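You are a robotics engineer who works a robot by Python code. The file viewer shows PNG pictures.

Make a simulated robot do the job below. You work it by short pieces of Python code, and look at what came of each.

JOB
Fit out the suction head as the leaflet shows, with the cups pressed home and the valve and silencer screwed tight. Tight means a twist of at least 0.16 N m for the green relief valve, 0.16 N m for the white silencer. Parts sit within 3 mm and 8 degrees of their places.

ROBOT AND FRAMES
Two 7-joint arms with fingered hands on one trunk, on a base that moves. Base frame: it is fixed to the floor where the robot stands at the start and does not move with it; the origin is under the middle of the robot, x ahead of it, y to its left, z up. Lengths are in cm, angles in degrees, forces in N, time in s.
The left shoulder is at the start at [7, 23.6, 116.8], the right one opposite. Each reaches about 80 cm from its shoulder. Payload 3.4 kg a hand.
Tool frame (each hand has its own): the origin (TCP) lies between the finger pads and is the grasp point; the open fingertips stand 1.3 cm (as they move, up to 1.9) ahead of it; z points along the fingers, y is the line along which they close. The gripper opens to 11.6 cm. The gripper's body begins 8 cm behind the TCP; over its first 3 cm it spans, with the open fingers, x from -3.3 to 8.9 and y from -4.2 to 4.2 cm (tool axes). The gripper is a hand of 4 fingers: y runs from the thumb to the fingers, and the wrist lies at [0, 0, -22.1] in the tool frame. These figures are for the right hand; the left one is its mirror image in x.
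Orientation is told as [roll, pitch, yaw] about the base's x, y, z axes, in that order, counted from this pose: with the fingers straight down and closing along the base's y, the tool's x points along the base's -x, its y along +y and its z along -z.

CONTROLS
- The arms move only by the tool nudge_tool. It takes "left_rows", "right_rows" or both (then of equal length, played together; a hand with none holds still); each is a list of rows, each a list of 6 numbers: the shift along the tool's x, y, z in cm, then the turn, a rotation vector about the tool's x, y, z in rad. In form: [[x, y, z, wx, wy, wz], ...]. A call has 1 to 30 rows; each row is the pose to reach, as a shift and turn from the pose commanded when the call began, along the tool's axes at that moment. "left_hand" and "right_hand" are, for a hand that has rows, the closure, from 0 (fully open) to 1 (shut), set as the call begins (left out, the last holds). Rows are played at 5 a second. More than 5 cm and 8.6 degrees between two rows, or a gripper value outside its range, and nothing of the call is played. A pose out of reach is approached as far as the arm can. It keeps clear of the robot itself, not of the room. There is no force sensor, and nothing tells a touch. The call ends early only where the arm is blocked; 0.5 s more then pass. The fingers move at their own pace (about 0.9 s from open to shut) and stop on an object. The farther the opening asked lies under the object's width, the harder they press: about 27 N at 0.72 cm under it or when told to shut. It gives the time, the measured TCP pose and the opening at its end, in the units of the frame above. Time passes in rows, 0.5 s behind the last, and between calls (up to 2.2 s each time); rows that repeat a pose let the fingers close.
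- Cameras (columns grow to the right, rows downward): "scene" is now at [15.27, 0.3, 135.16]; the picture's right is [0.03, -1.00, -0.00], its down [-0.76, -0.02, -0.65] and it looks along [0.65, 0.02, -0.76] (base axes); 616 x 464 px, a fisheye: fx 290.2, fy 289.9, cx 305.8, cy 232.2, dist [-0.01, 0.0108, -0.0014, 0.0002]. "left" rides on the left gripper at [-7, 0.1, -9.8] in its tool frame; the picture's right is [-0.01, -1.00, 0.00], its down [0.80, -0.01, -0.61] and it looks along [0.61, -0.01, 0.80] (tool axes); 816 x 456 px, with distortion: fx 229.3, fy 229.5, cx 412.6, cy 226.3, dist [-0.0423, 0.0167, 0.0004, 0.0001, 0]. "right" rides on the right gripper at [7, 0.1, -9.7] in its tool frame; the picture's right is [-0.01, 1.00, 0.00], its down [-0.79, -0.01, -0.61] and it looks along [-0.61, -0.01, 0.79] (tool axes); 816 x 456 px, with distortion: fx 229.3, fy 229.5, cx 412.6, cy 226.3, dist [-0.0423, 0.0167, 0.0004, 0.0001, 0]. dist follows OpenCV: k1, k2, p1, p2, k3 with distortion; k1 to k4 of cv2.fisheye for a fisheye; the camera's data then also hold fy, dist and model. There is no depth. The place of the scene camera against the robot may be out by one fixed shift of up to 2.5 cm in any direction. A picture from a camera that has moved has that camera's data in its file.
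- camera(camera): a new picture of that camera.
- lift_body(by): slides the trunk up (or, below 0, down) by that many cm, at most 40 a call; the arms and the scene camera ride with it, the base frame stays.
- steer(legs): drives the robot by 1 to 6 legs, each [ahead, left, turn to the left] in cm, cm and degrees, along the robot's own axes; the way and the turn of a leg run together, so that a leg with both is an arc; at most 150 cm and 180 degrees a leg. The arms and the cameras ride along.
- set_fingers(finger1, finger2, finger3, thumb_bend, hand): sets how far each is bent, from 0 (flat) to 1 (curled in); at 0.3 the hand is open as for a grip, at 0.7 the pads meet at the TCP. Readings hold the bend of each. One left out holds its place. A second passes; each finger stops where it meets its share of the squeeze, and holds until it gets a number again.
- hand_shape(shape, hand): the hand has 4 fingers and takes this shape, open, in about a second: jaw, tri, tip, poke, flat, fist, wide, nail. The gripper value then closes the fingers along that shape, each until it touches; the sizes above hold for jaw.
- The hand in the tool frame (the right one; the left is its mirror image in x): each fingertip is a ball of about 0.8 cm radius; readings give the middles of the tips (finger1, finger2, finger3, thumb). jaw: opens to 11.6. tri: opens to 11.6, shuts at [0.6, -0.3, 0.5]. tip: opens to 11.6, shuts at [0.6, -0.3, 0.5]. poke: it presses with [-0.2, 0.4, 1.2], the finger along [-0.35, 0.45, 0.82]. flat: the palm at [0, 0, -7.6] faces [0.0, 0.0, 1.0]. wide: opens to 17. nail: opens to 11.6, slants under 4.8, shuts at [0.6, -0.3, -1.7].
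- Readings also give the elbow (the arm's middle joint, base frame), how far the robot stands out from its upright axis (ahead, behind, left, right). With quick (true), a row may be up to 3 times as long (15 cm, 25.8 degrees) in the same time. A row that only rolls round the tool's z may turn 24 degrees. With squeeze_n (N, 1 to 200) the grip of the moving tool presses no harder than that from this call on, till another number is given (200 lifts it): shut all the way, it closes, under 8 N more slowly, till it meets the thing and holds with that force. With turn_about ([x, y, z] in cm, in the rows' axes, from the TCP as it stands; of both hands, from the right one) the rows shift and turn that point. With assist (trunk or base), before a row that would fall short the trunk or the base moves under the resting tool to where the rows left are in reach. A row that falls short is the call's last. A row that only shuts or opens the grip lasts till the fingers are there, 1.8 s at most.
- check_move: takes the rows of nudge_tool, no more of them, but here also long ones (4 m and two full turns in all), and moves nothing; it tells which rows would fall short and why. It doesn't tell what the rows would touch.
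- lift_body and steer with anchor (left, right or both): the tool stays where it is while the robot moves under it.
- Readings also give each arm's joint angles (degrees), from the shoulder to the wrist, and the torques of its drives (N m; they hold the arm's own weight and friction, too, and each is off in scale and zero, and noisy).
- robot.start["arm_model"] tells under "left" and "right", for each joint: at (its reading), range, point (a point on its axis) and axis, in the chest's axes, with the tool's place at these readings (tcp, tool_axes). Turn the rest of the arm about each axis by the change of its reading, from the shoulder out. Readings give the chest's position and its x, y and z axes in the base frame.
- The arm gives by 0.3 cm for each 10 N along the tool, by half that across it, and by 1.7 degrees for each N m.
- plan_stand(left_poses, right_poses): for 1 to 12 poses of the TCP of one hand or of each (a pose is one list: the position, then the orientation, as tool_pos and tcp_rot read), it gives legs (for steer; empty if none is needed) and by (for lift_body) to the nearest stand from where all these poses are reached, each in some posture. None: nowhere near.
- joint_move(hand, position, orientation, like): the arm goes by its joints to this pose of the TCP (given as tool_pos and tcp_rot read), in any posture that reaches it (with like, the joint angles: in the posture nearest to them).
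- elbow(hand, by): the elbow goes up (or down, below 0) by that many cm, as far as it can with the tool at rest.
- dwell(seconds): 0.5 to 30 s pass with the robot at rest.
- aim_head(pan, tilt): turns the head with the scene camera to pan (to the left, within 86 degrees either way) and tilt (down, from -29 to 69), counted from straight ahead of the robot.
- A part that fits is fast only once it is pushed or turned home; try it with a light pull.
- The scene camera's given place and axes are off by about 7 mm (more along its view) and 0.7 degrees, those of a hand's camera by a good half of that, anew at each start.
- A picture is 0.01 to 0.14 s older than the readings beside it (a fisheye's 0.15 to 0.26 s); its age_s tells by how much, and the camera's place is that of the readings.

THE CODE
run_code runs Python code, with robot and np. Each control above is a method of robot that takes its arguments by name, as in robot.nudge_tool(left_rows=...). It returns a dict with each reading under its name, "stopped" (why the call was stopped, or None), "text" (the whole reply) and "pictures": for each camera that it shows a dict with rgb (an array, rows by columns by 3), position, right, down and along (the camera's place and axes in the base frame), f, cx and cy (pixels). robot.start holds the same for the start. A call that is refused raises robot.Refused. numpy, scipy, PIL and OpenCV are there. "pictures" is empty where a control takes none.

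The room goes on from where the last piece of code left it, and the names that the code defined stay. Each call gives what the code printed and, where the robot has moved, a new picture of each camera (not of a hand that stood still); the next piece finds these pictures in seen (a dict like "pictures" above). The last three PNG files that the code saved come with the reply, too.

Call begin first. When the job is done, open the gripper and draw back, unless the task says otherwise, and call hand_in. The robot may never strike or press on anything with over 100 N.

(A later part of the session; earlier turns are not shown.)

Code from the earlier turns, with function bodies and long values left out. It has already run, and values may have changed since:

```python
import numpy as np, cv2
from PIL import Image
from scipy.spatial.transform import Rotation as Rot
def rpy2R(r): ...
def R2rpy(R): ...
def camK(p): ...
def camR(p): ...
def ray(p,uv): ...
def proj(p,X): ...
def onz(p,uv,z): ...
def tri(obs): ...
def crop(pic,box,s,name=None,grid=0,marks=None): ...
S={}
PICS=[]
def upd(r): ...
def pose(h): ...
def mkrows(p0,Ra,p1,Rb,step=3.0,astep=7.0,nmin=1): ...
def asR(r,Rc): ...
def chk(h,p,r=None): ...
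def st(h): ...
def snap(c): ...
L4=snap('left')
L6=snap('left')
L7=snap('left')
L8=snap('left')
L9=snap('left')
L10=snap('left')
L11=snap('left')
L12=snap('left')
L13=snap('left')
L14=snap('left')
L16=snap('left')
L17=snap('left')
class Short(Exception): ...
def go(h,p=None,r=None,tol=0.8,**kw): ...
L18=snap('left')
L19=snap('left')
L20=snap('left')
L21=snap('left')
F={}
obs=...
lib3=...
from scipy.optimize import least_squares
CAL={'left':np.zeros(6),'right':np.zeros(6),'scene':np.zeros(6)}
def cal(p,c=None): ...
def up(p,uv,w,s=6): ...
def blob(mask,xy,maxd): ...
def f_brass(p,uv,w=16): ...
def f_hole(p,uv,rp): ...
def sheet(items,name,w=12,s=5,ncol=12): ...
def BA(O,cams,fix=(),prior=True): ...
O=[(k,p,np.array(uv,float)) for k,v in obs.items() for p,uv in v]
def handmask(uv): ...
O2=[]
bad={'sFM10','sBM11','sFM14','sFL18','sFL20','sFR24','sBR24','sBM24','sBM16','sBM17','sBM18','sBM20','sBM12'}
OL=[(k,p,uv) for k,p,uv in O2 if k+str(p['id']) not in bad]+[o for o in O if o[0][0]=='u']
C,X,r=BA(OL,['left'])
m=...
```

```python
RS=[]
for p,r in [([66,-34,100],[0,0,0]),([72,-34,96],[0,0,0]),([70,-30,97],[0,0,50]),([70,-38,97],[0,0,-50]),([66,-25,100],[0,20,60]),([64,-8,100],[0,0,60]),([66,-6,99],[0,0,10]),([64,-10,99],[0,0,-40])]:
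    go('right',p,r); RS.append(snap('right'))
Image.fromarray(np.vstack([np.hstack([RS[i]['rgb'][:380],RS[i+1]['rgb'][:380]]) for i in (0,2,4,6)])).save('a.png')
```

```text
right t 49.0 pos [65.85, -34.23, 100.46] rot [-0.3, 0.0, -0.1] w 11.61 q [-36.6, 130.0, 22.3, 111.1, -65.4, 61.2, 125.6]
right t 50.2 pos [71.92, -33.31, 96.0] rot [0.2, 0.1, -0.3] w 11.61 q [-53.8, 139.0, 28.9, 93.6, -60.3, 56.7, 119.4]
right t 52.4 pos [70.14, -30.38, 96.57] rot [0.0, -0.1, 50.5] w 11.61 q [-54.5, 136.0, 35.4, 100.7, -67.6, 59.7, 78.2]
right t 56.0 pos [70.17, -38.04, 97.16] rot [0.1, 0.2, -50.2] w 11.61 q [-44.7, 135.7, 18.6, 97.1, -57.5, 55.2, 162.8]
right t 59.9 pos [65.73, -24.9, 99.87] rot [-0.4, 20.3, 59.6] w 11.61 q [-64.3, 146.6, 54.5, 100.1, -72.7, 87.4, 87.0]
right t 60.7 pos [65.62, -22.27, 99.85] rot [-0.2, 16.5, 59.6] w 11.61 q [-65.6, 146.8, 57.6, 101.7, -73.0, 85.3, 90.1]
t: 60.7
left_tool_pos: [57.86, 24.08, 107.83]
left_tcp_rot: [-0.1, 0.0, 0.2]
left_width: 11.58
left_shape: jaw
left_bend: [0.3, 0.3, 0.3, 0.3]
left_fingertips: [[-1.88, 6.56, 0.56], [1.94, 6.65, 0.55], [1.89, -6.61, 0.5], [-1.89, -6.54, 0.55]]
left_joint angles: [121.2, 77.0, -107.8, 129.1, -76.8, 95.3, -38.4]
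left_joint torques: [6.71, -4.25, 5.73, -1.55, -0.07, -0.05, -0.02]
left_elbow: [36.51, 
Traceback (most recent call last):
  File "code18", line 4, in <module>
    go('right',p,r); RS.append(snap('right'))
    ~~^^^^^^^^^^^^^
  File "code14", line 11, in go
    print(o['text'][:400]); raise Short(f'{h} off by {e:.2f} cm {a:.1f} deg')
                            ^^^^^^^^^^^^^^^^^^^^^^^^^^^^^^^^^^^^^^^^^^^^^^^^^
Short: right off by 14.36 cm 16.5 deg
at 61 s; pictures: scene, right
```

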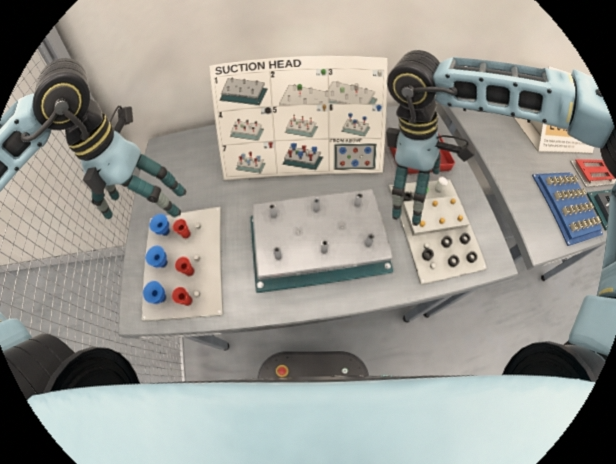

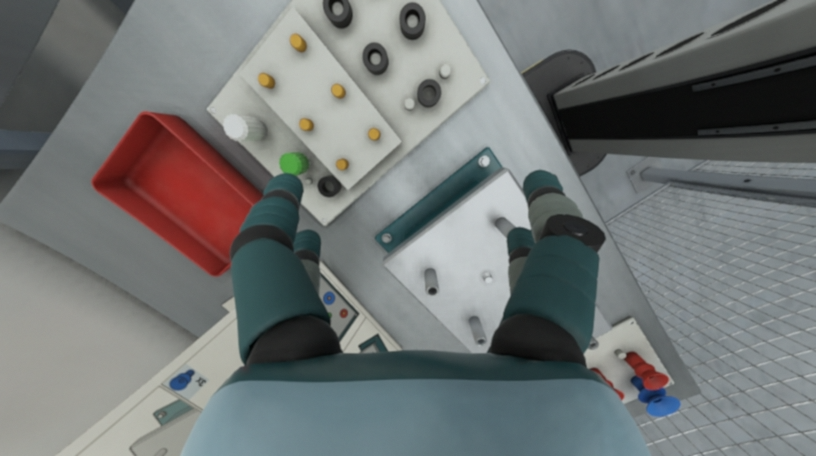

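```python
lib4=r'''
AM=robot.start['arm_model']
def fk(h,q,full=False):
    m=AM[h]; R=np.eye(3); t=np.zeros(3); pts=[]
    for i in range(7):
        a=np.array(m['axis'][i]);a=a/np.linalg.norm(a); p=np.array(m['point'][i])
        pts.append(R@p+t)
        Ri=Rot.from_rotvec(a*np.radians(q[i]-m['at'][i])).as_matrix()
        t=R@(p-Ri@p)+t; R=R@Ri
    Cx=np.array(S['chest axes']).T; c=np.array(S['chest position'])
    P=Cx@(R@np.array(m['tcp'])+t)+c; RR=Cx@R@np.array(m['tool_axes']).T
    if full: return P,RR,np.array(pts)@Cx.T+c
    return P,RR
def ik(h,p,r,q0,wm=0.02):
    Rb=asR(r,None); rg=np.array(AM[h]['range']); mid=rg.mean(1); half=(rg[:,1]-rg[:,0])/2
    def f(q):
        P,R=fk(h,q)
        return np.r_[P-p,30*Rot.from_matrix(R.T@Rb).as_rotvec(),wm*10*((q-mid)/half)**4,0.0005*(q-q0)]
    s=least_squares(f,np.clip(q0,rg[:,0]+.1,rg[:,1]-.1),bounds=(rg[:,0],rg[:,1]))
    return s.x,np.linalg.norm(f(s.x)[:6])
'''
open('lib4.py','w').write(lib4); exec(lib4)
for h in ('left','right'):
    P_,R_=fk(h,S[h+'_joint angles']); print(P_,R2rpy(R_),S[h+'_tool_pos'],S[h+'_tcp_rot'])
print(S['chest position'])
for p,r in [([66,-34,100],[0,0,0]),([76,-35,87],[0,0,0]),([57,-38,84],[0,0,0]),([66,5,95],[0,0,0]),([57,4,95],[0,0,0]),([62,0,92],[0,0,0]),([62,-9,92],[0,0,0]),([62,-9,92],[0,0,90])]:
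    q,e=ik('right',np.array(p),r,np.array([100,50,-100,110,-75,70,120.])); print(p,r,q,round(e,2),fk('right',q,True)[2][3])
```

```text
[ 57.44  24.03 108.04] [-0.17 -0.21  0.16] [57.86, 24.08, 107.83] [-0.1, 0.0, 0.2]
[ 65.18 -22.41 100.02] [-0.39 16.49 59.57] [65.62, -22.27, 99.85] [-0.2, 16.5, 59.6]
[21.88, -3.79, 122.79]
[66, -34, 100] [0, 0, 0] [ 95.79  68.81 -97.87 109.88 -88.84  86.95 131.12] 0.0 [ 41.29 -51.78 123.7 ]
[76, -35, 87] [0, 0, 0] [ 75.72  47.52 -92.93  72.92 -95.4   74.32 116.62] 0.0 [ 48.67 -45.52 117.6 ]
[57, -38, 84] [0, 0, 0] [  51.61   81.56  -81.63  118.44 -110.     66.97  130.81] 0.0 [ 34.39 -53.97 118.92]
[66, 5, 95] [0, 0, 0] [  91.54   -2.68 -102.34   73.43  -84.88   78.53  165.66] 0.0 [ 55.87 -23.17 122.93]
[57, 4, 95] [0, 0, 0] [ 123.8   -12.03 -127.97   96.89  -51.26   48.38  172.  ] 0.0 [ 51.47 -19.35 135.97]
[62, 0, 92] [0, 0, 0] [ 105.05    2.77 -120.74   92.88  -74.3    60.28  172.  ] 0.0 [ 55.56 -26.11 128.52]
[62, -9, 92] [0, 0, 0] [  75.31   29.19  -89.83  106.97 -104.31   87.04  168.36] 0.0 [ 53.18 -38.1  116.42]
[62, -9, 92] [0, 0, 90] [  87.48   27.99 -102.67  106.96  -96.28   77.39   80.14] 0.0 [ 54.14 -37.62 121.07]
at 61 s; pictures: none, as the robot has not moved
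```

```python
go('right',[60,-36,104],[0,0,60])
go('right',[56,-44,118],[0,0,60])
q,e=ik('right',np.array([58,-44,116]),[0,0,90],np.array([100,50,-100,110,-75,70,40.])); print(q,e)
o=upd(robot.joint_move(hand='right',position=[58,-44,116],orientation=[0,0,90],like=list(map(float,q)))); st('right'); print(S['chest position'])
```

```text
right t 62.9 pos [59.99, -36.18, 103.92] rot [-0.1, -0.1, 60.1] w 11.61 q [-34.0, 101.9, 37.2, 124.0, -80.6, 86.6, 70.8]
right t 65.5 pos [55.99, -43.62, 118.17] rot [-0.1, 0.0, 60.1] w 11.61 q [10.0, 93.8, 21.1, 115.3, -72.2, 115.9, 59.9]
[117.29  87.18 -90.12 112.57 -77.56 114.41  28.32] 0.002801718972309359
right t 68.3 pos [57.97, -43.99, 115.93] rot [0.2, 0.0, 90.1] w 11.61 q [58.2, 87.2, -30.9, 114.3, -79.5, 115.4, 28.8]
[21.93, -3.83, 124.02]
at 68 s; pictures: scene, right
```

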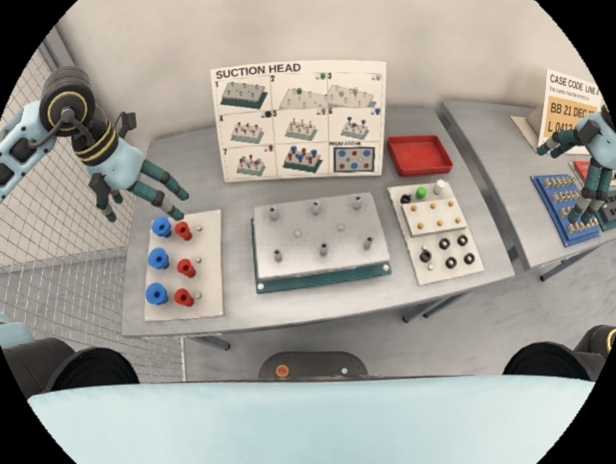

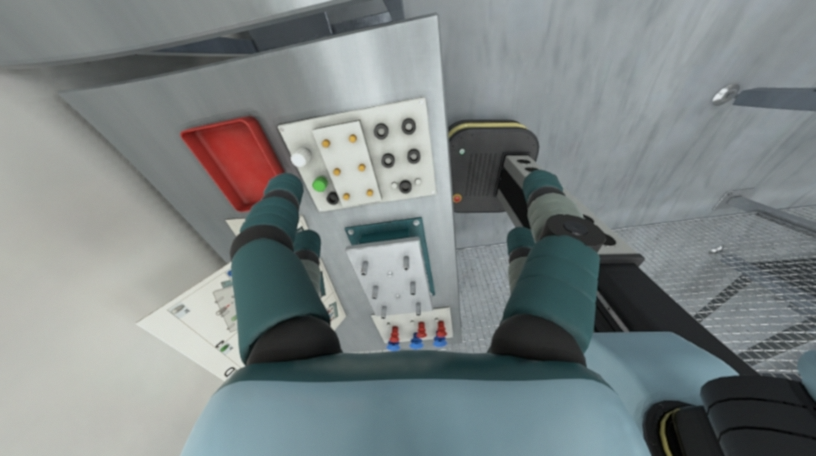

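```python
for p,r in [([64,-28,102],[0,0,90]),([63,-12,100],[0,0,90]),([63,-2,99],[0,0,90]),([60,-6,99],[0,0,150]),([66,-8,99],[0,0,40]),([64,-30,97],[0,0,150])]:
    go('right',p,r); RS.append(snap('right'))
Image.fromarray(np.vstack([np.hstack([RS[i]['rgb'][:380],RS[i+1]['rgb'][:380]]) for i in (5,7,9)])).save('a.png')
```

```text
right t 71.0 pos [64.03, -27.68, 102.1] rot [0.2, 0.1, 90.1] w 11.61 q [57.1, 58.0, -51.4, 117.6, -100.8, 106.2, 52.4]
right t 72.8 pos [62.73, -12.18, 99.88] rot [-0.4, -0.1, 90.0] w 11.61 q [71.5, 34.3, -73.6, 112.5, -102.5, 100.7, 74.9]
right t 74.2 pos [63.3, -2.12, 99.16] rot [-0.1, 0.1, 90.0] w 11.61 q [73.5, 14.2, -77.1, 97.1, -105.3, 100.3, 79.9]
right t 76.5 pos [59.85, -6.03, 99.0] rot [-0.1, 0.0, 150.1] w 11.61 q [75.2, 24.0, -80.5, 110.5, -101.7, 97.8, 24.7]
right t 80.2 pos [66.25, -7.92, 98.8] rot [0.0, 0.4, 39.7] w 11.61 q [70.7, 23.3, -72.9, 98.8, -106.4, 101.5, 121.7]
right t 84.0 pos [63.88, -30.24, 96.86] rot [-0.4, -0.2, 150.2] w 11.61 q [67.4, 66.7, -73.2, 116.7, -99.4, 89.8, -11.5]
at 84 s; pictures: scene, right, a.png
```

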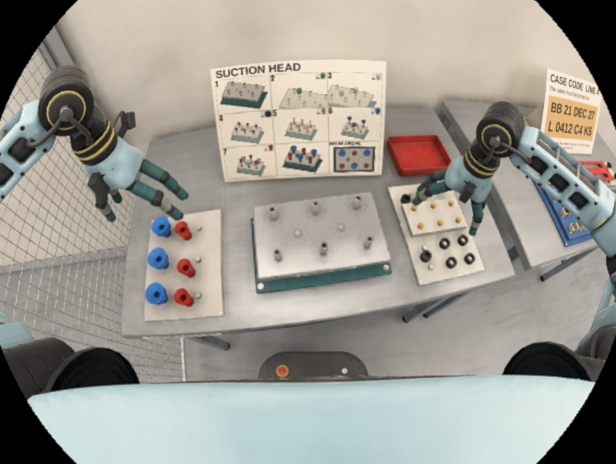

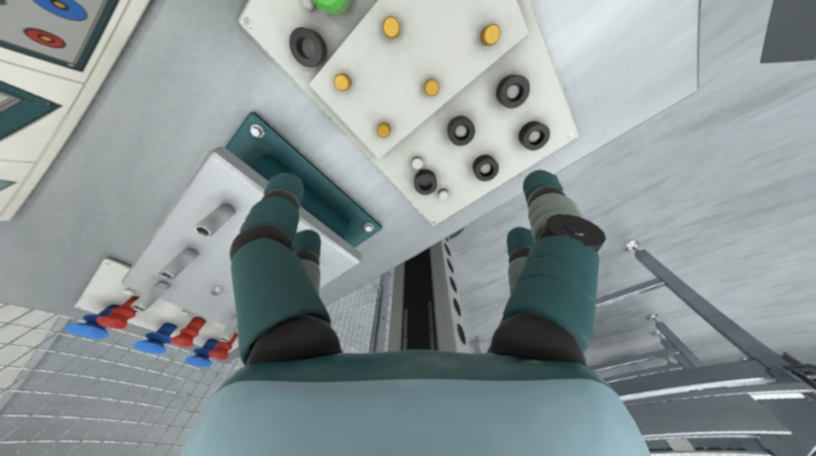

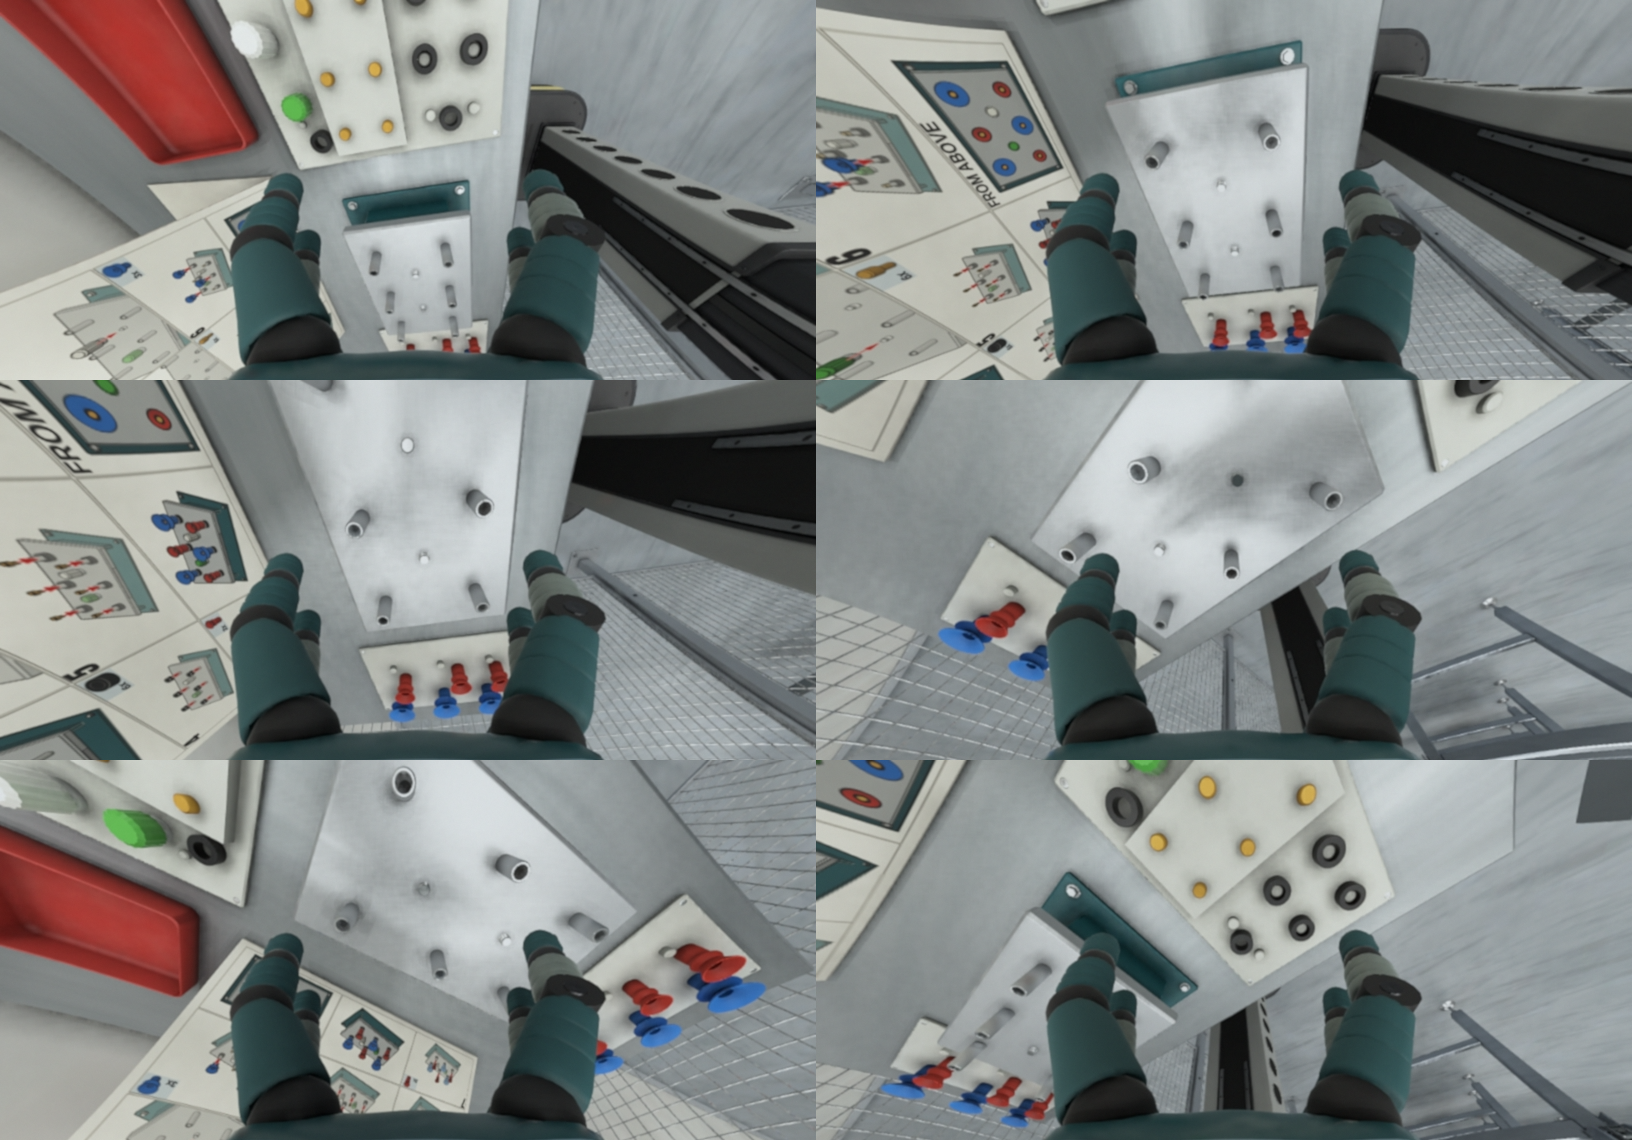

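```python
F['sFR']=np.array([59.63,-14.2,92.4])
def autof(pics):
    O2=[]
    for p in pics:
        q=cal(p)
        for k in F:
            c=(F[k]-q['position'])@camR(q)
            if c[2]<3: continue
            uv=proj(q,F[k])
            if handmask(uv) or abs(c[0]/c[2])>1.2: continue
            if k[0]=='b': m=f_brass(p,uv,18)
            elif k[0]=='s' and c[2]<23: m=f_hole(p,uv,0.35*229/c[2])
            else: continue
            if m is not None: O2.append((k,p,m))
    return O2
ORr=[o for o in autof(RS) if o[0][0]=='b']
C,X,r=BA(ORr,['right'],fix=list(F)); CAL.update(C)
ORr=autof(RS)
sheet([(p,uv,k+str(p['id'])) for k,p,uv in ORr],'a.png')
NOM={}
for h in ('left','right'):
    ts=[];Rs=[]
    for p in PICS:
        if p['cam']==h:
            pp,RR=np.array(p['S'][h+'_tool_pos']),rpy2R(p['S'][h+'_tcp_rot'])
            ts.append(RR.T@(p['position']-pp)); Rs.append(RR.T@camR(p))
    Rm=Rot.from_matrix(Rs).mean(); NOM[h]=(np.mean(ts,0),Rm.as_matrix())
    print(h,np.mean(ts,0),np.std(ts,0),np.degrees((Rm.inv()*Rot.from_matrix(Rs)).as_rotvec()).std(0))
a=snap('right');b=snap('right');print(a['position'],b['position'],a['S']['right_tool_pos'],b['S']['right_tool_pos'],a['S']['t'],b['S']['t'])
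upd(robot.dwell(seconds=1));b=snap('right');print(b['position'],b['S']['right_tool_pos'],b['S']['right_tcp_rot'])
upd(robot.dwell(seconds=1));b=snap('right');print(b['position'],b['S']['right_tool_pos'],b['S']['right_tcp_rot'])
```

```text
right [-0.06  0.11 -0.56  0.22 -0.04  0.26] +- [0.15 0.15 0.09 0.34 0.3  0.2 ]
rms 0.7992874891045978
left [-6.92  0.03 -9.74] [0.06 0.07 0.1 ] [0.08 0.07 0.1 ]
right [ 7.04  0.08 -9.81] [0.13 0.12 0.09] [0.08 0.11 0.11]
[ 69.8  -33.81 106.66] [ 69.8  -33.81 106.66] [63.88, -30.24, 96.86] [63.88, -30.24, 96.86] 84.0 84.0
[ 69.78 -33.8  106.67] [63.86, -30.22, 96.87] [-0.4, -0.2, 150.2]
[ 69.78 -33.8  106.67] [63.86, -30.22, 96.87] [-0.4, -0.2, 150.1]
at 86 s; pictures: scene, a.png
```

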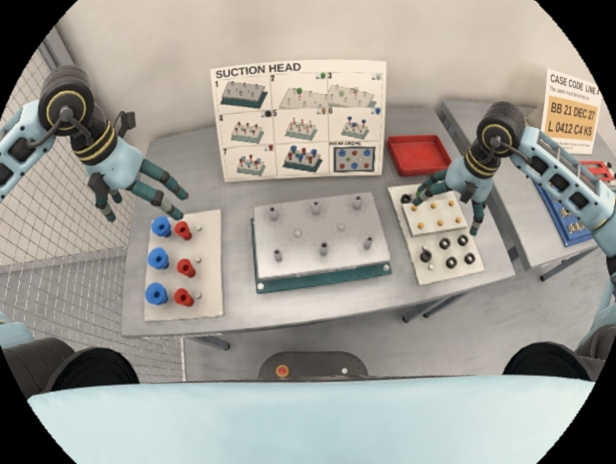

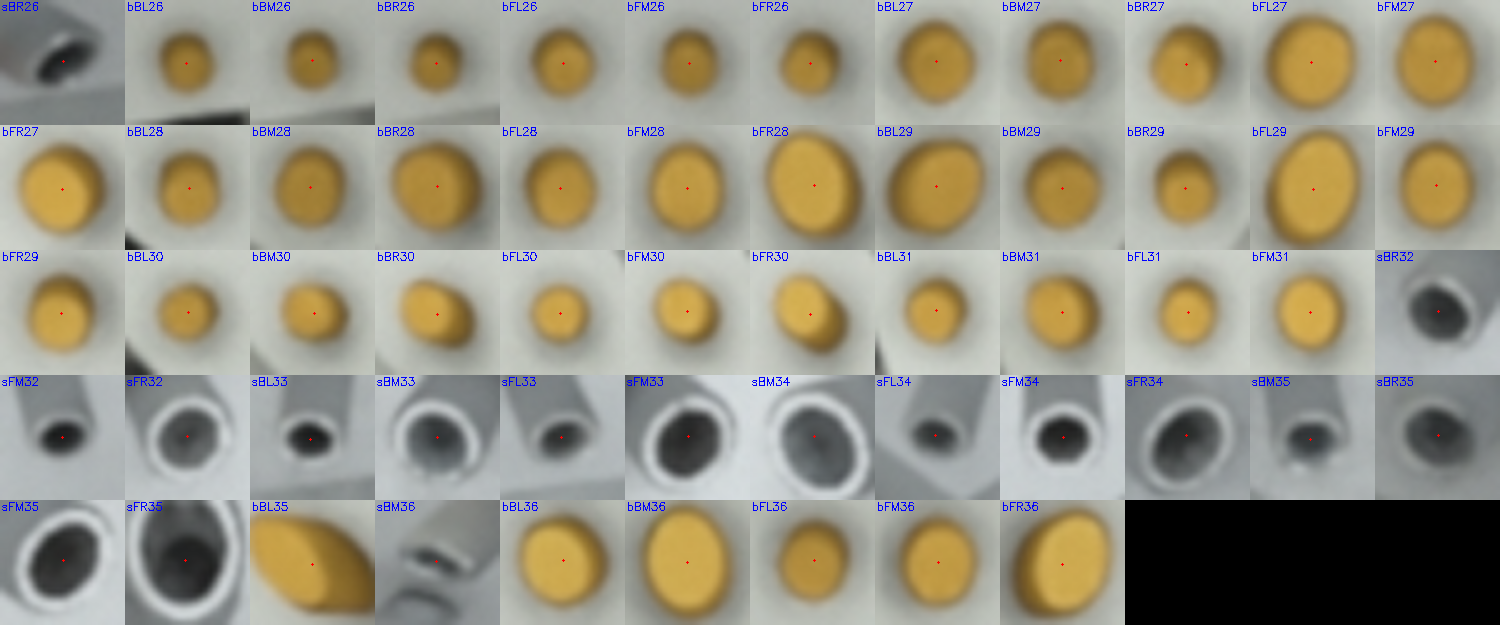

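```python
bad={'sBR26','sFR35','bBL35','sBM36','sBM34','sFR34','sBM33','sBR35'}
ORr=[o for o in ORr if o[0]+str(o[1]['id']) not in bad]
def mix(p,a,b=None):
    if b is None:b=a
    h=p['cam']; pp,RR=np.array(p['S'][h+'_tool_pos']),rpy2R(p['S'][h+'_tcp_rot'])
    pos=pp+RR@NOM[h][0]; R=RR@NOM[h][1]; Rc=camR(p)
    R2=Rc@Rot.from_rotvec(b*Rot.from_matrix(Rc.T@R).as_rotvec()).as_matrix()
    q=dict(p); q['position']=p['position']*(1-a)+a*pos; q['right'],q['down'],q['along']=R2.T
    return q
for a,b in [(0,0),(.25,.25),(.5,.5),(1,1),(0,.5),(.5,0)]:
    print(a,b); Q={}
    OO=[(k,Q.setdefault(p['id'],mix(p,a,b)),uv) for k,p,uv in OL+ORr]
    C,X,r=BA(OO,['left','right'])
```

```text
0 0
left [-0.06  0.03 -0.03  0.72  0.01  0.26] +- [0.03 0.04 0.03 0.08 0.06 0.05]
right [-0.12 -0.2  -0.65 -0.42  0.08  0.63] +- [0.08 0.09 0.05 0.2  0.18 0.13]
rms 0.5959100489721093
0.25 0.25
left [-0.07  0.01  0.01  0.7   0.02  0.25] +- [0.02 0.03 0.02 0.07 0.04 0.04]
right [-0.19 -0.1  -0.61 -0.17  0.26  0.68] +- [0.06 0.06 0.04 0.15 0.15 0.1 ]
rms 0.4928704069220672
0.5 0.5
left [-0.06 -0.01  0.03  0.66  0.01  0.21] +- [0.02 0.03 0.03 0.07 0.04 0.04]
right [-0.28  0.   -0.57  0.08  0.46  0.69] +- [0.07 0.07 0.04 0.16 0.16 0.1 ]
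rms 0.5000052121511377
1 1
left [-0.05 -0.1   0.09  0.51 -0.02  0.09] +- [0.04 0.05 0.04 0.11 0.07 0.06]
right [-0.41  0.16 -0.48  0.46  0.76  0.65] +- [0.13 0.14 0.07 0.31 0.32 0.18]
rms 0.7791687406688783
0 0.5
left [-0.07  0.01 -0.    0.67  0.02  0.25] +- [0.03 0.04 0.03 0.08 0.05 0.05]
right [-0.13 -0.23 -0.62 -0.43  0.13  0.58] +- [0.07 0.09 0.05 0.2  0.17 0.12]
rms 0.578578709277522
0.5 0
left [-0.06  0.01  0.01  0.74  0.02  0.23] +- [0.03 0.03 0.03 0.07 0.05 0.04]
right [-0.26  0.02 -0.6   0.09  0.4   0.76] +- [0.08 0.08 0.05 0.17 0.18 0.12]
rms 0.5280464646679388
at 86 s; pictures: none, as the robot has not moved
```

```python
Q={}
OO=[(k,Q.setdefault(p['id'],mix(p,.38)),uv) for k,p,uv in OL+ORr]
C,X,r=BA(OO,['left','right']); CAL.update(C); F.update(X)
for k in F: print(k,F[k])
def cc(p): return cal(mix(p,.38)) if p['cam']!='scene' else cal(p)
def T3(*o): return tri([(cc(p),uv) for p,uv in o])
print('green top',T3((L7,(389.3,131)),(L8,(287,53.5)),(L9,(363.5,162))))
print('white top',T3((L7,(417.3,92)),(L9,(367,117.3)),(L13,(666,64))))
print('block FL top',T3((L7,(414.5,231.5)),(L8,(360,174.5)),(L9,(449,236))))
print('block BL top',T3((L7,(367,181.5)),(L8,(288,130.5)),(L9,(371.5,220.5))))
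print('block FR top',T3((L7,(503.5,148.5)),(L8,(440.5,37)),(L9,(466.5,124))))
print('tray BL',T3((L7,(329,160)),(L8,(238,115)),(L9,(315,227))))
print('ring far',T3((L7,(368,163.5)),(L8,(282,106)),(L9,(361,203.5))))
print('ring loose',T3((L7,(457.5,254.3)),(L8,(414,186)),(L9,(502,230))))
print('ring BM',T3((L7,(479,206.3)),(L8,(426,123)),(L9,(485.5,179))))
print('ring BR',T3((L7,(508.5,177.3)),(L8,(455,75)),(L9,(489,144))))
print('ring FR',T3((L8,(495.5,102)),(L9,(527.5,151))))
print('ring FM',T3((L8,(467,148.7)),(L7,(509,235))))
print('plate BL',T3((L11,(304,320)),(L12,(277,110)),(L13,(292.5,115)),(L17,(319.5,157))))
print('plate BR',T3((L11,(301,55)),(L12,(537.5,70)),(L13,(523,85))))
crop(L4,(600,320,816,456),6,'a.png',grid=20);crop(L13,(550,40,740,180),6,'b.png',grid=20);
```

```text
left [-0.07 -0.    0.02  0.68  0.02  0.23] +- [0.02 0.03 0.02 0.06 0.04 0.04]
right [-0.24 -0.05 -0.59 -0.04  0.37  0.69] +- [0.06 0.06 0.04 0.15 0.15 0.1 ]
rms 0.48241321062951914
sBL [66.36  5.1  92.42]
sBM [67.77 -3.75 92.35]
sBR [ 69.08 -12.69  92.4 ]
sFL [56.9   3.71 92.41]
sFM [58.25 -5.21 92.54]
sFR [ 59.58 -14.08  92.45]
uL [62.3  -0.04 89.64]
uR [63.71 -8.98 89.34]
bBL [ 71.61 -27.95  84.96]
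bBM [ 72.43 -33.38  84.96]
bBR [ 73.26 -38.82  84.96]
bFL [ 66.67 -28.68  84.95]
bFM [ 67.5  -34.12  84.96]
bFR [ 68.32 -39.56  84.95]
green top (array([ 76.3 , -30.92,  86.08]), [0.7, 0.6, 0.3])
white top (array([ 78.35, -36.64,  86.79]), [0.3, 0.7, 0.9])
block FL top (array([ 64.66, -26.55,  84.08]), [0.7, 0.6, 1.1])
block BL top (array([ 73.05, -25.27,  84.41]), [0.5, 0.3, 0.3])
block FR top (array([ 66.93, -42.11,  84.56]), [1.0, 1.2, 1.6])
tray BL (array([ 79.37, -22.86,  82.69]), [0.4, 0.2, 0.4])
ring far (array([ 75.04, -26.75,  84.34]), [0.4, 0.3, 0.2])
ring loose (array([ 59.51, -29.22,  84.02]), [0.7, 0.2, 0.8])
ring BM (array([ 62.69, -34.93,  84.12]), [0.9, 0.2, 0.9])
ring BR (array([ 63.51, -40.47,  84.03]), [0.8, 0.6, 0.4])
ring FR (array([ 58.6 , -41.35,  83.87]), [0.2, 0.1])
ring FM (array([ 57.68, -35.94,  83.44]), [0.3, 0.3])
plate BL (array([69.27,  9.83, 88.69]), [4.5, 2.0, 1.4, 1.5])
plate BR (array([ 73.26, -16.66,  88.67]), [1.3, 0.4, 1.0])
at 86 s; pictures: a.png, b.png
```

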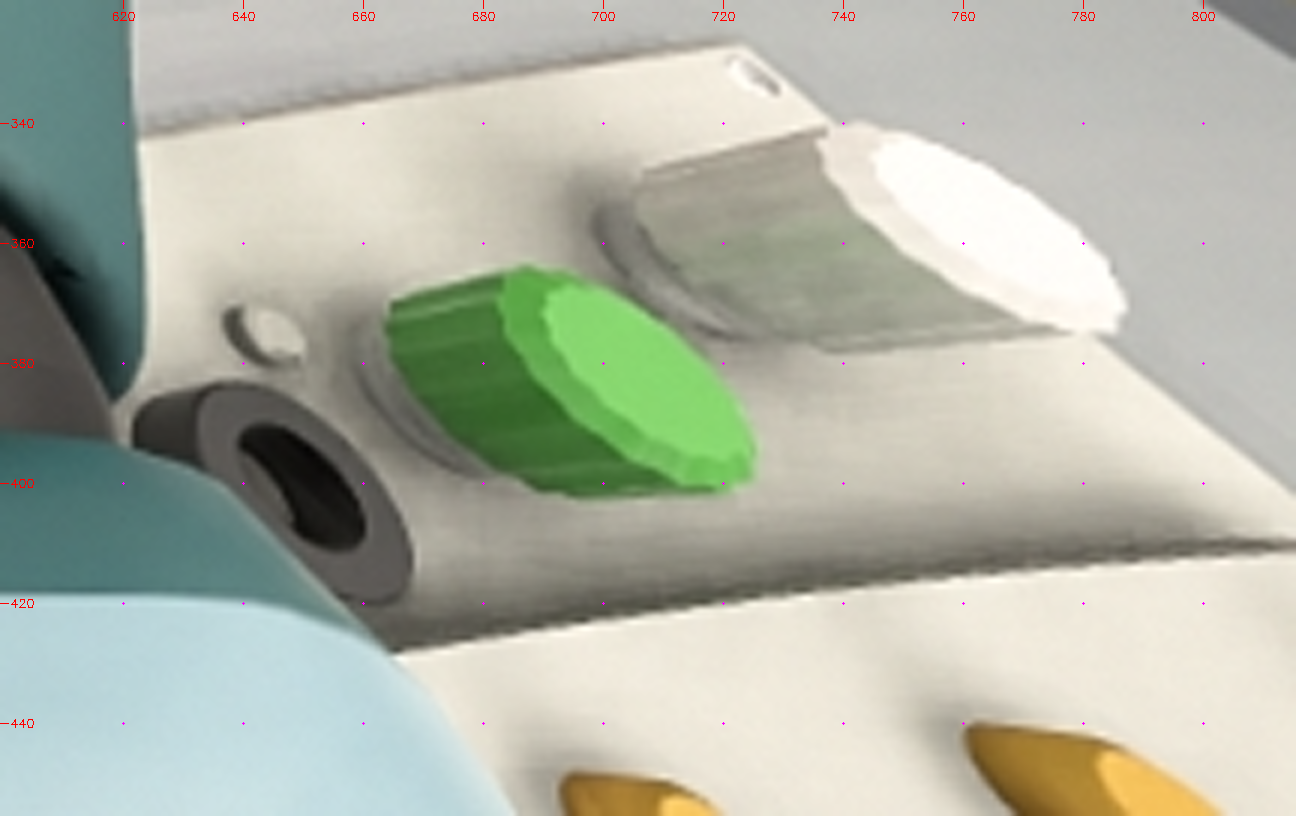

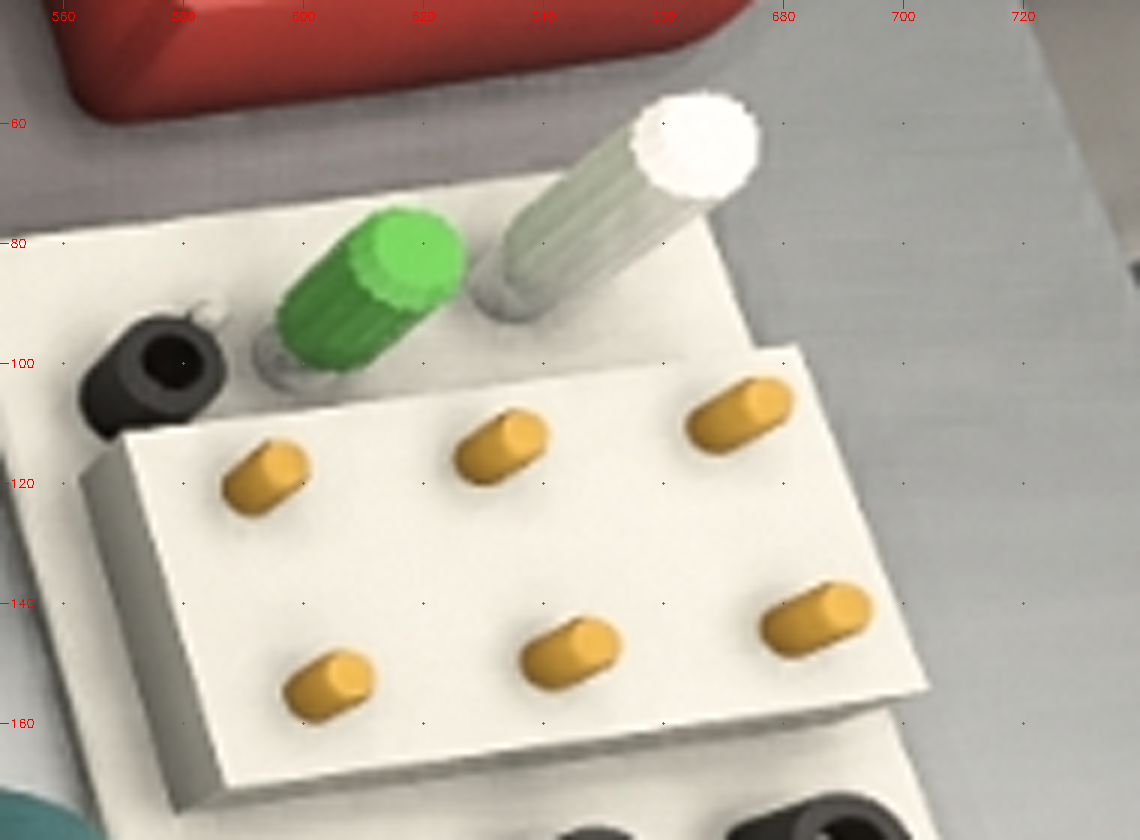

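```python
lib5=r'''
from scipy.ndimage import map_coordinates, gaussian_filter
def basis(a):
    a=np.array(a,float);a/=np.linalg.norm(a); e1=np.cross([0,1.,0],a); e1/=np.linalg.norm(e1); return e1,np.cross(a,e1),a
def circ(q,c,r,a=(0,0,1),part='all',n=24,frac=0.9):
    e1,e2,a=basis(a); c=np.array(c,float); v=q['position']-c; t0=np.arctan2(v@e2,v@e1)
    if part=='all': t=np.linspace(0,2*np.pi,n,endpoint=False)
    elif part=='near': t=t0+np.linspace(-1,1,n//2)*np.pi/2*frac
    elif part=='far': t=t0+np.pi+np.linspace(-1,1,n//2)*np.pi/2*frac
    P=c+r*(np.outer(np.cos(t),e1)+np.outer(np.sin(t),e2)); T=-np.outer(np.sin(t),e1)+np.outer(np.cos(t),e2)
    return P,T
def sides(q,c,r,h0,h1,a=(0,0,1),n=6):
    e1,e2,a=basis(a); c=np.array(c,float); v=q['position']-c; t0=np.arctan2(v@e2,v@e1); d=np.hypot(v@e1,v@e2)
    dt=np.arccos(min(r/max(d,1e-6),1)); P=[];T=[]
    for s in(1,-1):
        t=t0+s*dt
        for h in np.linspace(h0,h1,n): P.append(c+r*(np.cos(t)*e1+np.sin(t)*e2)+h*a); T.append(a*s*-1)
    return np.array(P),np.array(T)
def cat(*L): return np.vstack([l[0] for l in L]),np.vstack([l[1] for l in L])
def gim(p):
    if 'g' not in p: p['g']=[gaussian_filter(p['rgb'][...,i].astype(np.float32),0.5) for i in range(3)]
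    return p['g']
def edges(p,uv,nr,w,chan=None,sign=0):
    s=np.arange(-w,w+.01,0.125); pts=uv[:,None,:]+s[None,:,None]*nr[:,None,:]
    g=gim(p); V=np.stack([map_coordinates(c,[pts[...,1],pts[...,0]],order=1,mode='nearest') for c in g],-1)
    if chan is not None: V=chan(V)[...,None]
    D=gaussian_filter(V,(0,4,0),order=(0,1,0))*8
    G=np.linalg.norm(D,axis=2) if sign==0 else np.maximum(sign*D.mean(2),0)
    Gw=G*np.exp(-0.5*(s/(w*1.2))**2)
    i=Gw.argmax(1); ok=(i>0)&(i<len(s)-1)&(uv[:,0]>2)&(uv[:,0]<813)&(uv[:,1]>2)&(uv[:,1]<453)
    return s[i],G[np.arange(len(i)),i]*ok
def efit(model,x0,pics,ws=(3,2,1.5,1.5),prior=None,chan=None,sign=0,excl=None,gmin=4,verbose=True):
    x=np.array(x0,float); x0=x.copy()
    for w in ws:
        D=[]
        for q in pics:
            P,T=model(x,q); uv=proj(q,P); t=proj(q,P+T*0.01)-uv; t/=np.linalg.norm(t,axis=1)[:,None]+1e-12
            nr=np.c_[-t[:,1],t[:,0]]; s,g=edges(q,uv,nr,w,chan,sign); wt=np.clip(g/(3*gmin),0,1)*(g>gmin)
            if excl is not None: wt=wt*(~excl(q,uv))
            D.append((uv+s[:,None]*nr,nr,wt))
        def res(x):
            r=[((proj(q,model(x,q)[0])-e)*nr).sum(1)*wt for q,(e,nr,wt) in zip(pics,D)]
            if prior is not None: r.append((x-x0)/np.array(prior))
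            return np.concatenate(r)
        so=least_squares(res,x,loss='cauchy',f_scale=0.5,diff_step=None,x_scale=1.0); x=so.x
    r=res(x); n=sum((d[2]>0).sum() for d in D)
    if verbose: print('fit',x,'n',n,'of',sum(len(d[2]) for d in D),'med',round(float(np.median(np.abs(r[r!=0]))),2))
    return x
def show(model,x,pics,name,w=30,s=6,ncol=4,extra=None):
    tiles=[]
    for q in pics:
        P,T=model(x,q); uv=proj(q,P); m=(uv.min(0)+uv.max(0))/2
        m=np.clip(m,0,[815,455])
        c,Tt,Ti=up(q,m,w,s); c=np.clip(c,0,255).astype(np.uint8).copy()
        for u,v in uv:
            a,b=Ti(u,v); cv2.circle(c,(int(round(a)),int(round(b))),1,(255,0,255),-1)
        if extra is not None:
            for u,v in np.atleast_2d(proj(q,extra(q)[0])):
                a,b=Ti(u,v); cv2.circle(c,(int(round(a)),int(round(b))),1,(0,255,255),-1)
        tiles.append(c)
    if name is None: return tiles
    tile(tiles,name,ncol)
def tile(tiles,name,ncol=4):
    tiles=list(tiles); ncol=min(ncol,len(tiles))
    H=max(t.shape[0] for t in tiles);W=max(t.shape[1] for t in tiles)
    tiles=[cv2.copyMakeBorder(t,0,H-t.shape[0],0,W-t.shape[1],cv2.BORDER_CONSTANT) for t in tiles]
    while len(tiles)%ncol: tiles.append(np.zeros_like(tiles[0]))
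    Image.fromarray(np.vstack([np.hstack(tiles[i:i+ncol]) for i in range(0,len(tiles),ncol)])).save(name)
def resect(p,obs,sp=0.06,sr=0.08,sp_px=0.25):
    q0=cc(p)
    def res(c):
        q=cal(q0,c); return np.r_[np.concatenate([(proj(q,F[k])-uv)/sp_px for k,uv in obs]),c[:3]/sp,c[3:]/sr]
    if not obs: return q0
    s=least_squares(res,np.zeros(6),loss='soft_l1'); return cal(q0,s.x)
'''
open('lib5.py','w').write(lib5); exec(lib5)
RQ={}
for p in [L6,L7,L8,L9,L10,L11,L12,L13,L14,L16,L17,L18,L19,L20,L21]+RS:
    RQ[p['id']]=resect(p,[(k,uv) for k,pp,uv in OL+ORr if pp['id']==p['id'] and k[0]!='u'])
def rq(*ps): return [RQ[p['id']] for p in ps]
def m_brass(x,q): # x,y,ztop,r,h
    c=np.array([x[0],x[1],x[2]]); return cat(circ(q,c,x[3],part='far'),circ(q,c-[0,0,x[4]],x[3],part='near'),sides(q,c,x[3],-x[4]+.1,-.1))
tl=[]
for k in ['bFL','bFM','bBM']:
    x=efit(m_brass,[*F[k][:2],85.5,.5,1.1],rq(L7,L8,L9,L10,L12,L13,L6)); tl+=show(m_brass,x,rq(L8,L9,L12),None,w=16,s=8)
def m_ring(x,q): # x,y,ztop,ro,ri,h
    c=np.array(x[:3]); return cat(circ(q,c,x[3],part='far'),circ(q,c,x[4]),circ(q,c-[0,0,x[5]],x[3],part='near'),sides(q,c,x[3],-x[5]+.1,-.1))
for c0 in [(62.69,-34.93),(63.51,-40.47),(59.5,-29.2)]:
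    x=efit(m_ring,[*c0,84.05,1.1,.65,1.4],rq(L7,L8,L9,L10,L12,L13)); tl+=show(m_ring,x,rq(L8,L9,L12),None,w=26,s=5)
tile(tl,'a.png',6)
```

```text
fit [ 66.67 -28.68  85.37   0.65   0.87] n 216 of 252 med 0.12
fit [ 67.5  -34.13  85.35   0.65   0.89] n 252 of 252 med 0.12
fit [ 72.43 -33.37  85.39   0.64   0.89] n 252 of 252 med 0.12
fit [ 62.56 -34.89  84.21   1.28   0.72   1.37] n 360 of 360 med 0.12
fit [ 63.39 -40.35  84.2    1.28   0.73   1.38] n 359 of 360 med 0.12
fit [ 59.42 -29.16  84.25   1.29   0.73   1.33] n 353 of 360 med 0.13
at 86 s; pictures: a.png
```

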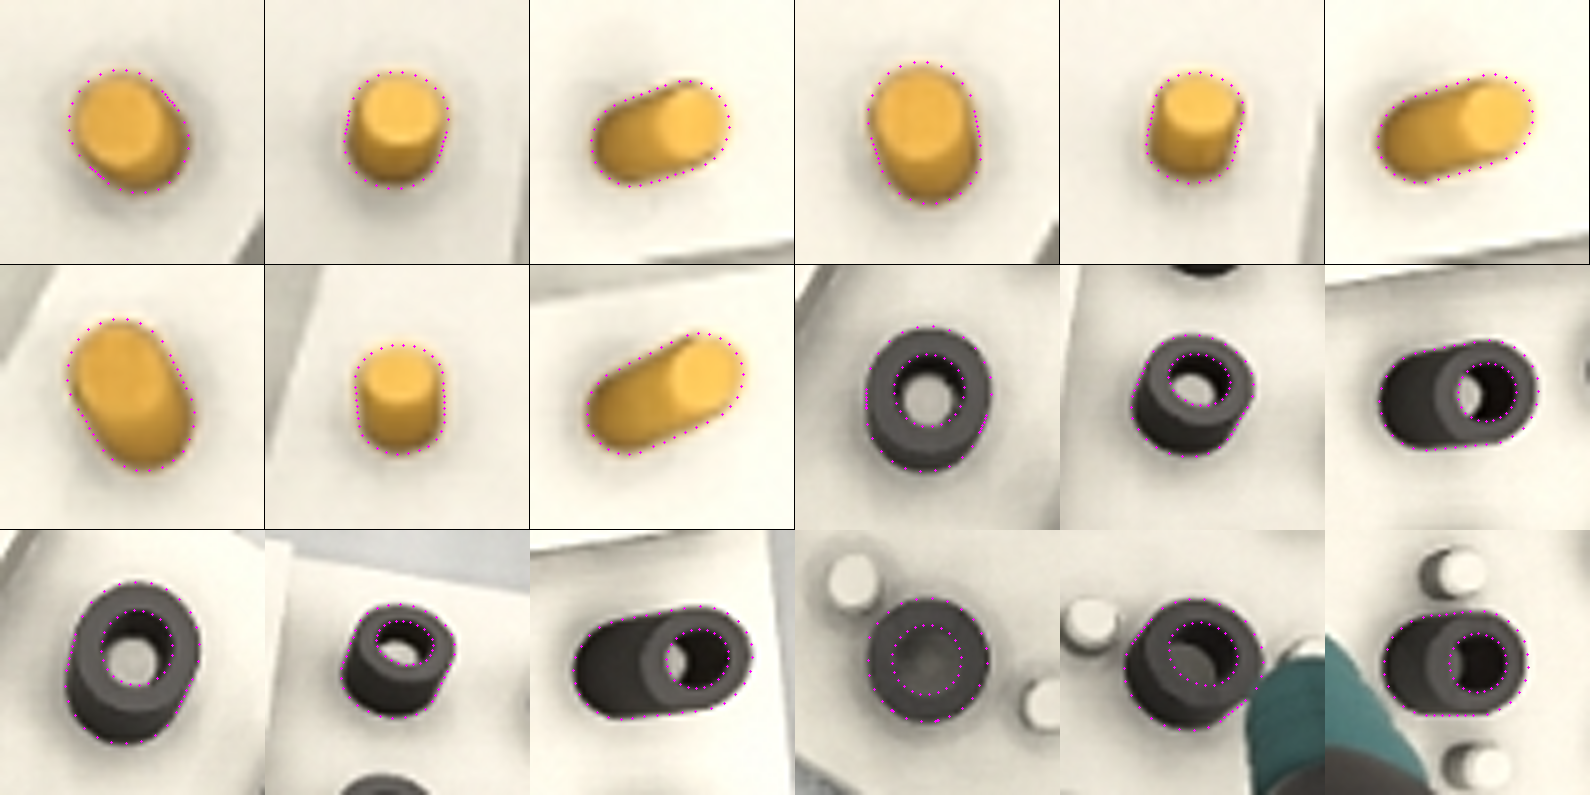

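```python
def m_stem(x,q): # x,y,ztop,ro,ri,h
    c=np.array(x[:3]); return cat(circ(q,c,x[4]),circ(q,c-[0,0,x[5]],x[3],part='near'),sides(q,c,x[3],-x[5]+.2,-.3,n=10))
def vis(X,pics,zmax=30):
    o=[]
    for q in pics:
        c=(X-q['position'])@camR(q)
        if c[2]<3 or c[2]>zmax or abs(c[0]/c[2])>1.3: continue
        if not handmask(proj(q,X)): o.append(q)
    return o
allq=list(RQ.values()); tl=[]; ST={}
for k in ['sBL','sBM','sBR','sFL','sFM','sFR']:
    pics=vis(F[k],allq,24); print(k,len(pics),end=' ')
    x=efit(m_stem,[*F[k][:2],92.4,.68,.5,3.6],pics,ws=(2,1.5,1.2)); ST[k]=x; tl+=show(m_stem,x,pics[-7:][:3],None,w=26,s=5)
tile(tl,'a.png',6)
tl=[]
for k in ['uL','uR']:
    pics=vis(F[k],allq,24); print(k,len(pics),end=' ')
    x=efit(m_brass,[*F[k][:2],89.6,.45,.8],pics,ws=(2,1.5,1.2)); ST[k]=x; tl+=show(m_brass,x,pics[:12],None,w=13,s=7)
tile(tl,'b.png',8)
def m_knob(x,q): # x,y,ztop,r,h
    c=np.array([x[0],x[1],x[2]]); return cat(circ(q,c,x[3],part='far'),circ(q,c-[0,0,x[4]],x[3],part='near'),sides(q,c,x[3],-x[4]+.1,-.1))
tl=[]
xg=efit(m_knob,[76.3,-30.92,86.0,1.15,2.2],rq(L7,L8,L9,L10,L12,L13,L6));tl+=show(m_knob,xg,rq(L8,L9,L12,L13),None,w=36,s=5)
xw=efit(m_knob,[78.35,-36.64,86.8,1.15,3.2],rq(L7,L9,L10,L12,L13,L6));tl+=show(m_knob,xw,rq(L7,L9,L12,L13),None,w=36,s=5)
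tile(tl,'c.png',4)
```

```text
sBL 8 fit [66.35  5.09 92.43  0.7   0.47  3.4 ] n 448 of 448 med 0.11
sBM 13 fit [67.71 -3.77 92.45  0.69  0.44  3.43] n 712 of 728 med 0.17
sBR 12 fit [ 69.06 -12.66  92.48   0.7    0.46   3.42] n 645 of 672 med 0.09
sFL 9 fit [56.86  3.71 92.44  0.7   0.46  3.41] n 504 of 504 med 0.2
sFM 13 fit [58.25 -5.2  92.57  0.69  0.46  3.44] n 725 of 728 med 0.16
sFR 5 fit [ 59.57 -14.06  92.55   0.7    0.46   3.36] n 279 of 280 med 0.11
uL 10 fit [62.31 -0.05 89.84  0.39  1.13] n 352 of 360 med 0.22
uR 8 fit [63.7  -8.94 89.64  0.42  0.83] n 269 of 288 med 0.22
fit [ 76.28 -30.87  86.     1.26   1.97] n 252 of 252 med 0.12
fit [ 78.27 -36.54  86.87   1.26   3.  ] n 211 of 216 med 0.24
at 86 s; pictures: a.png, b.png, c.png
```

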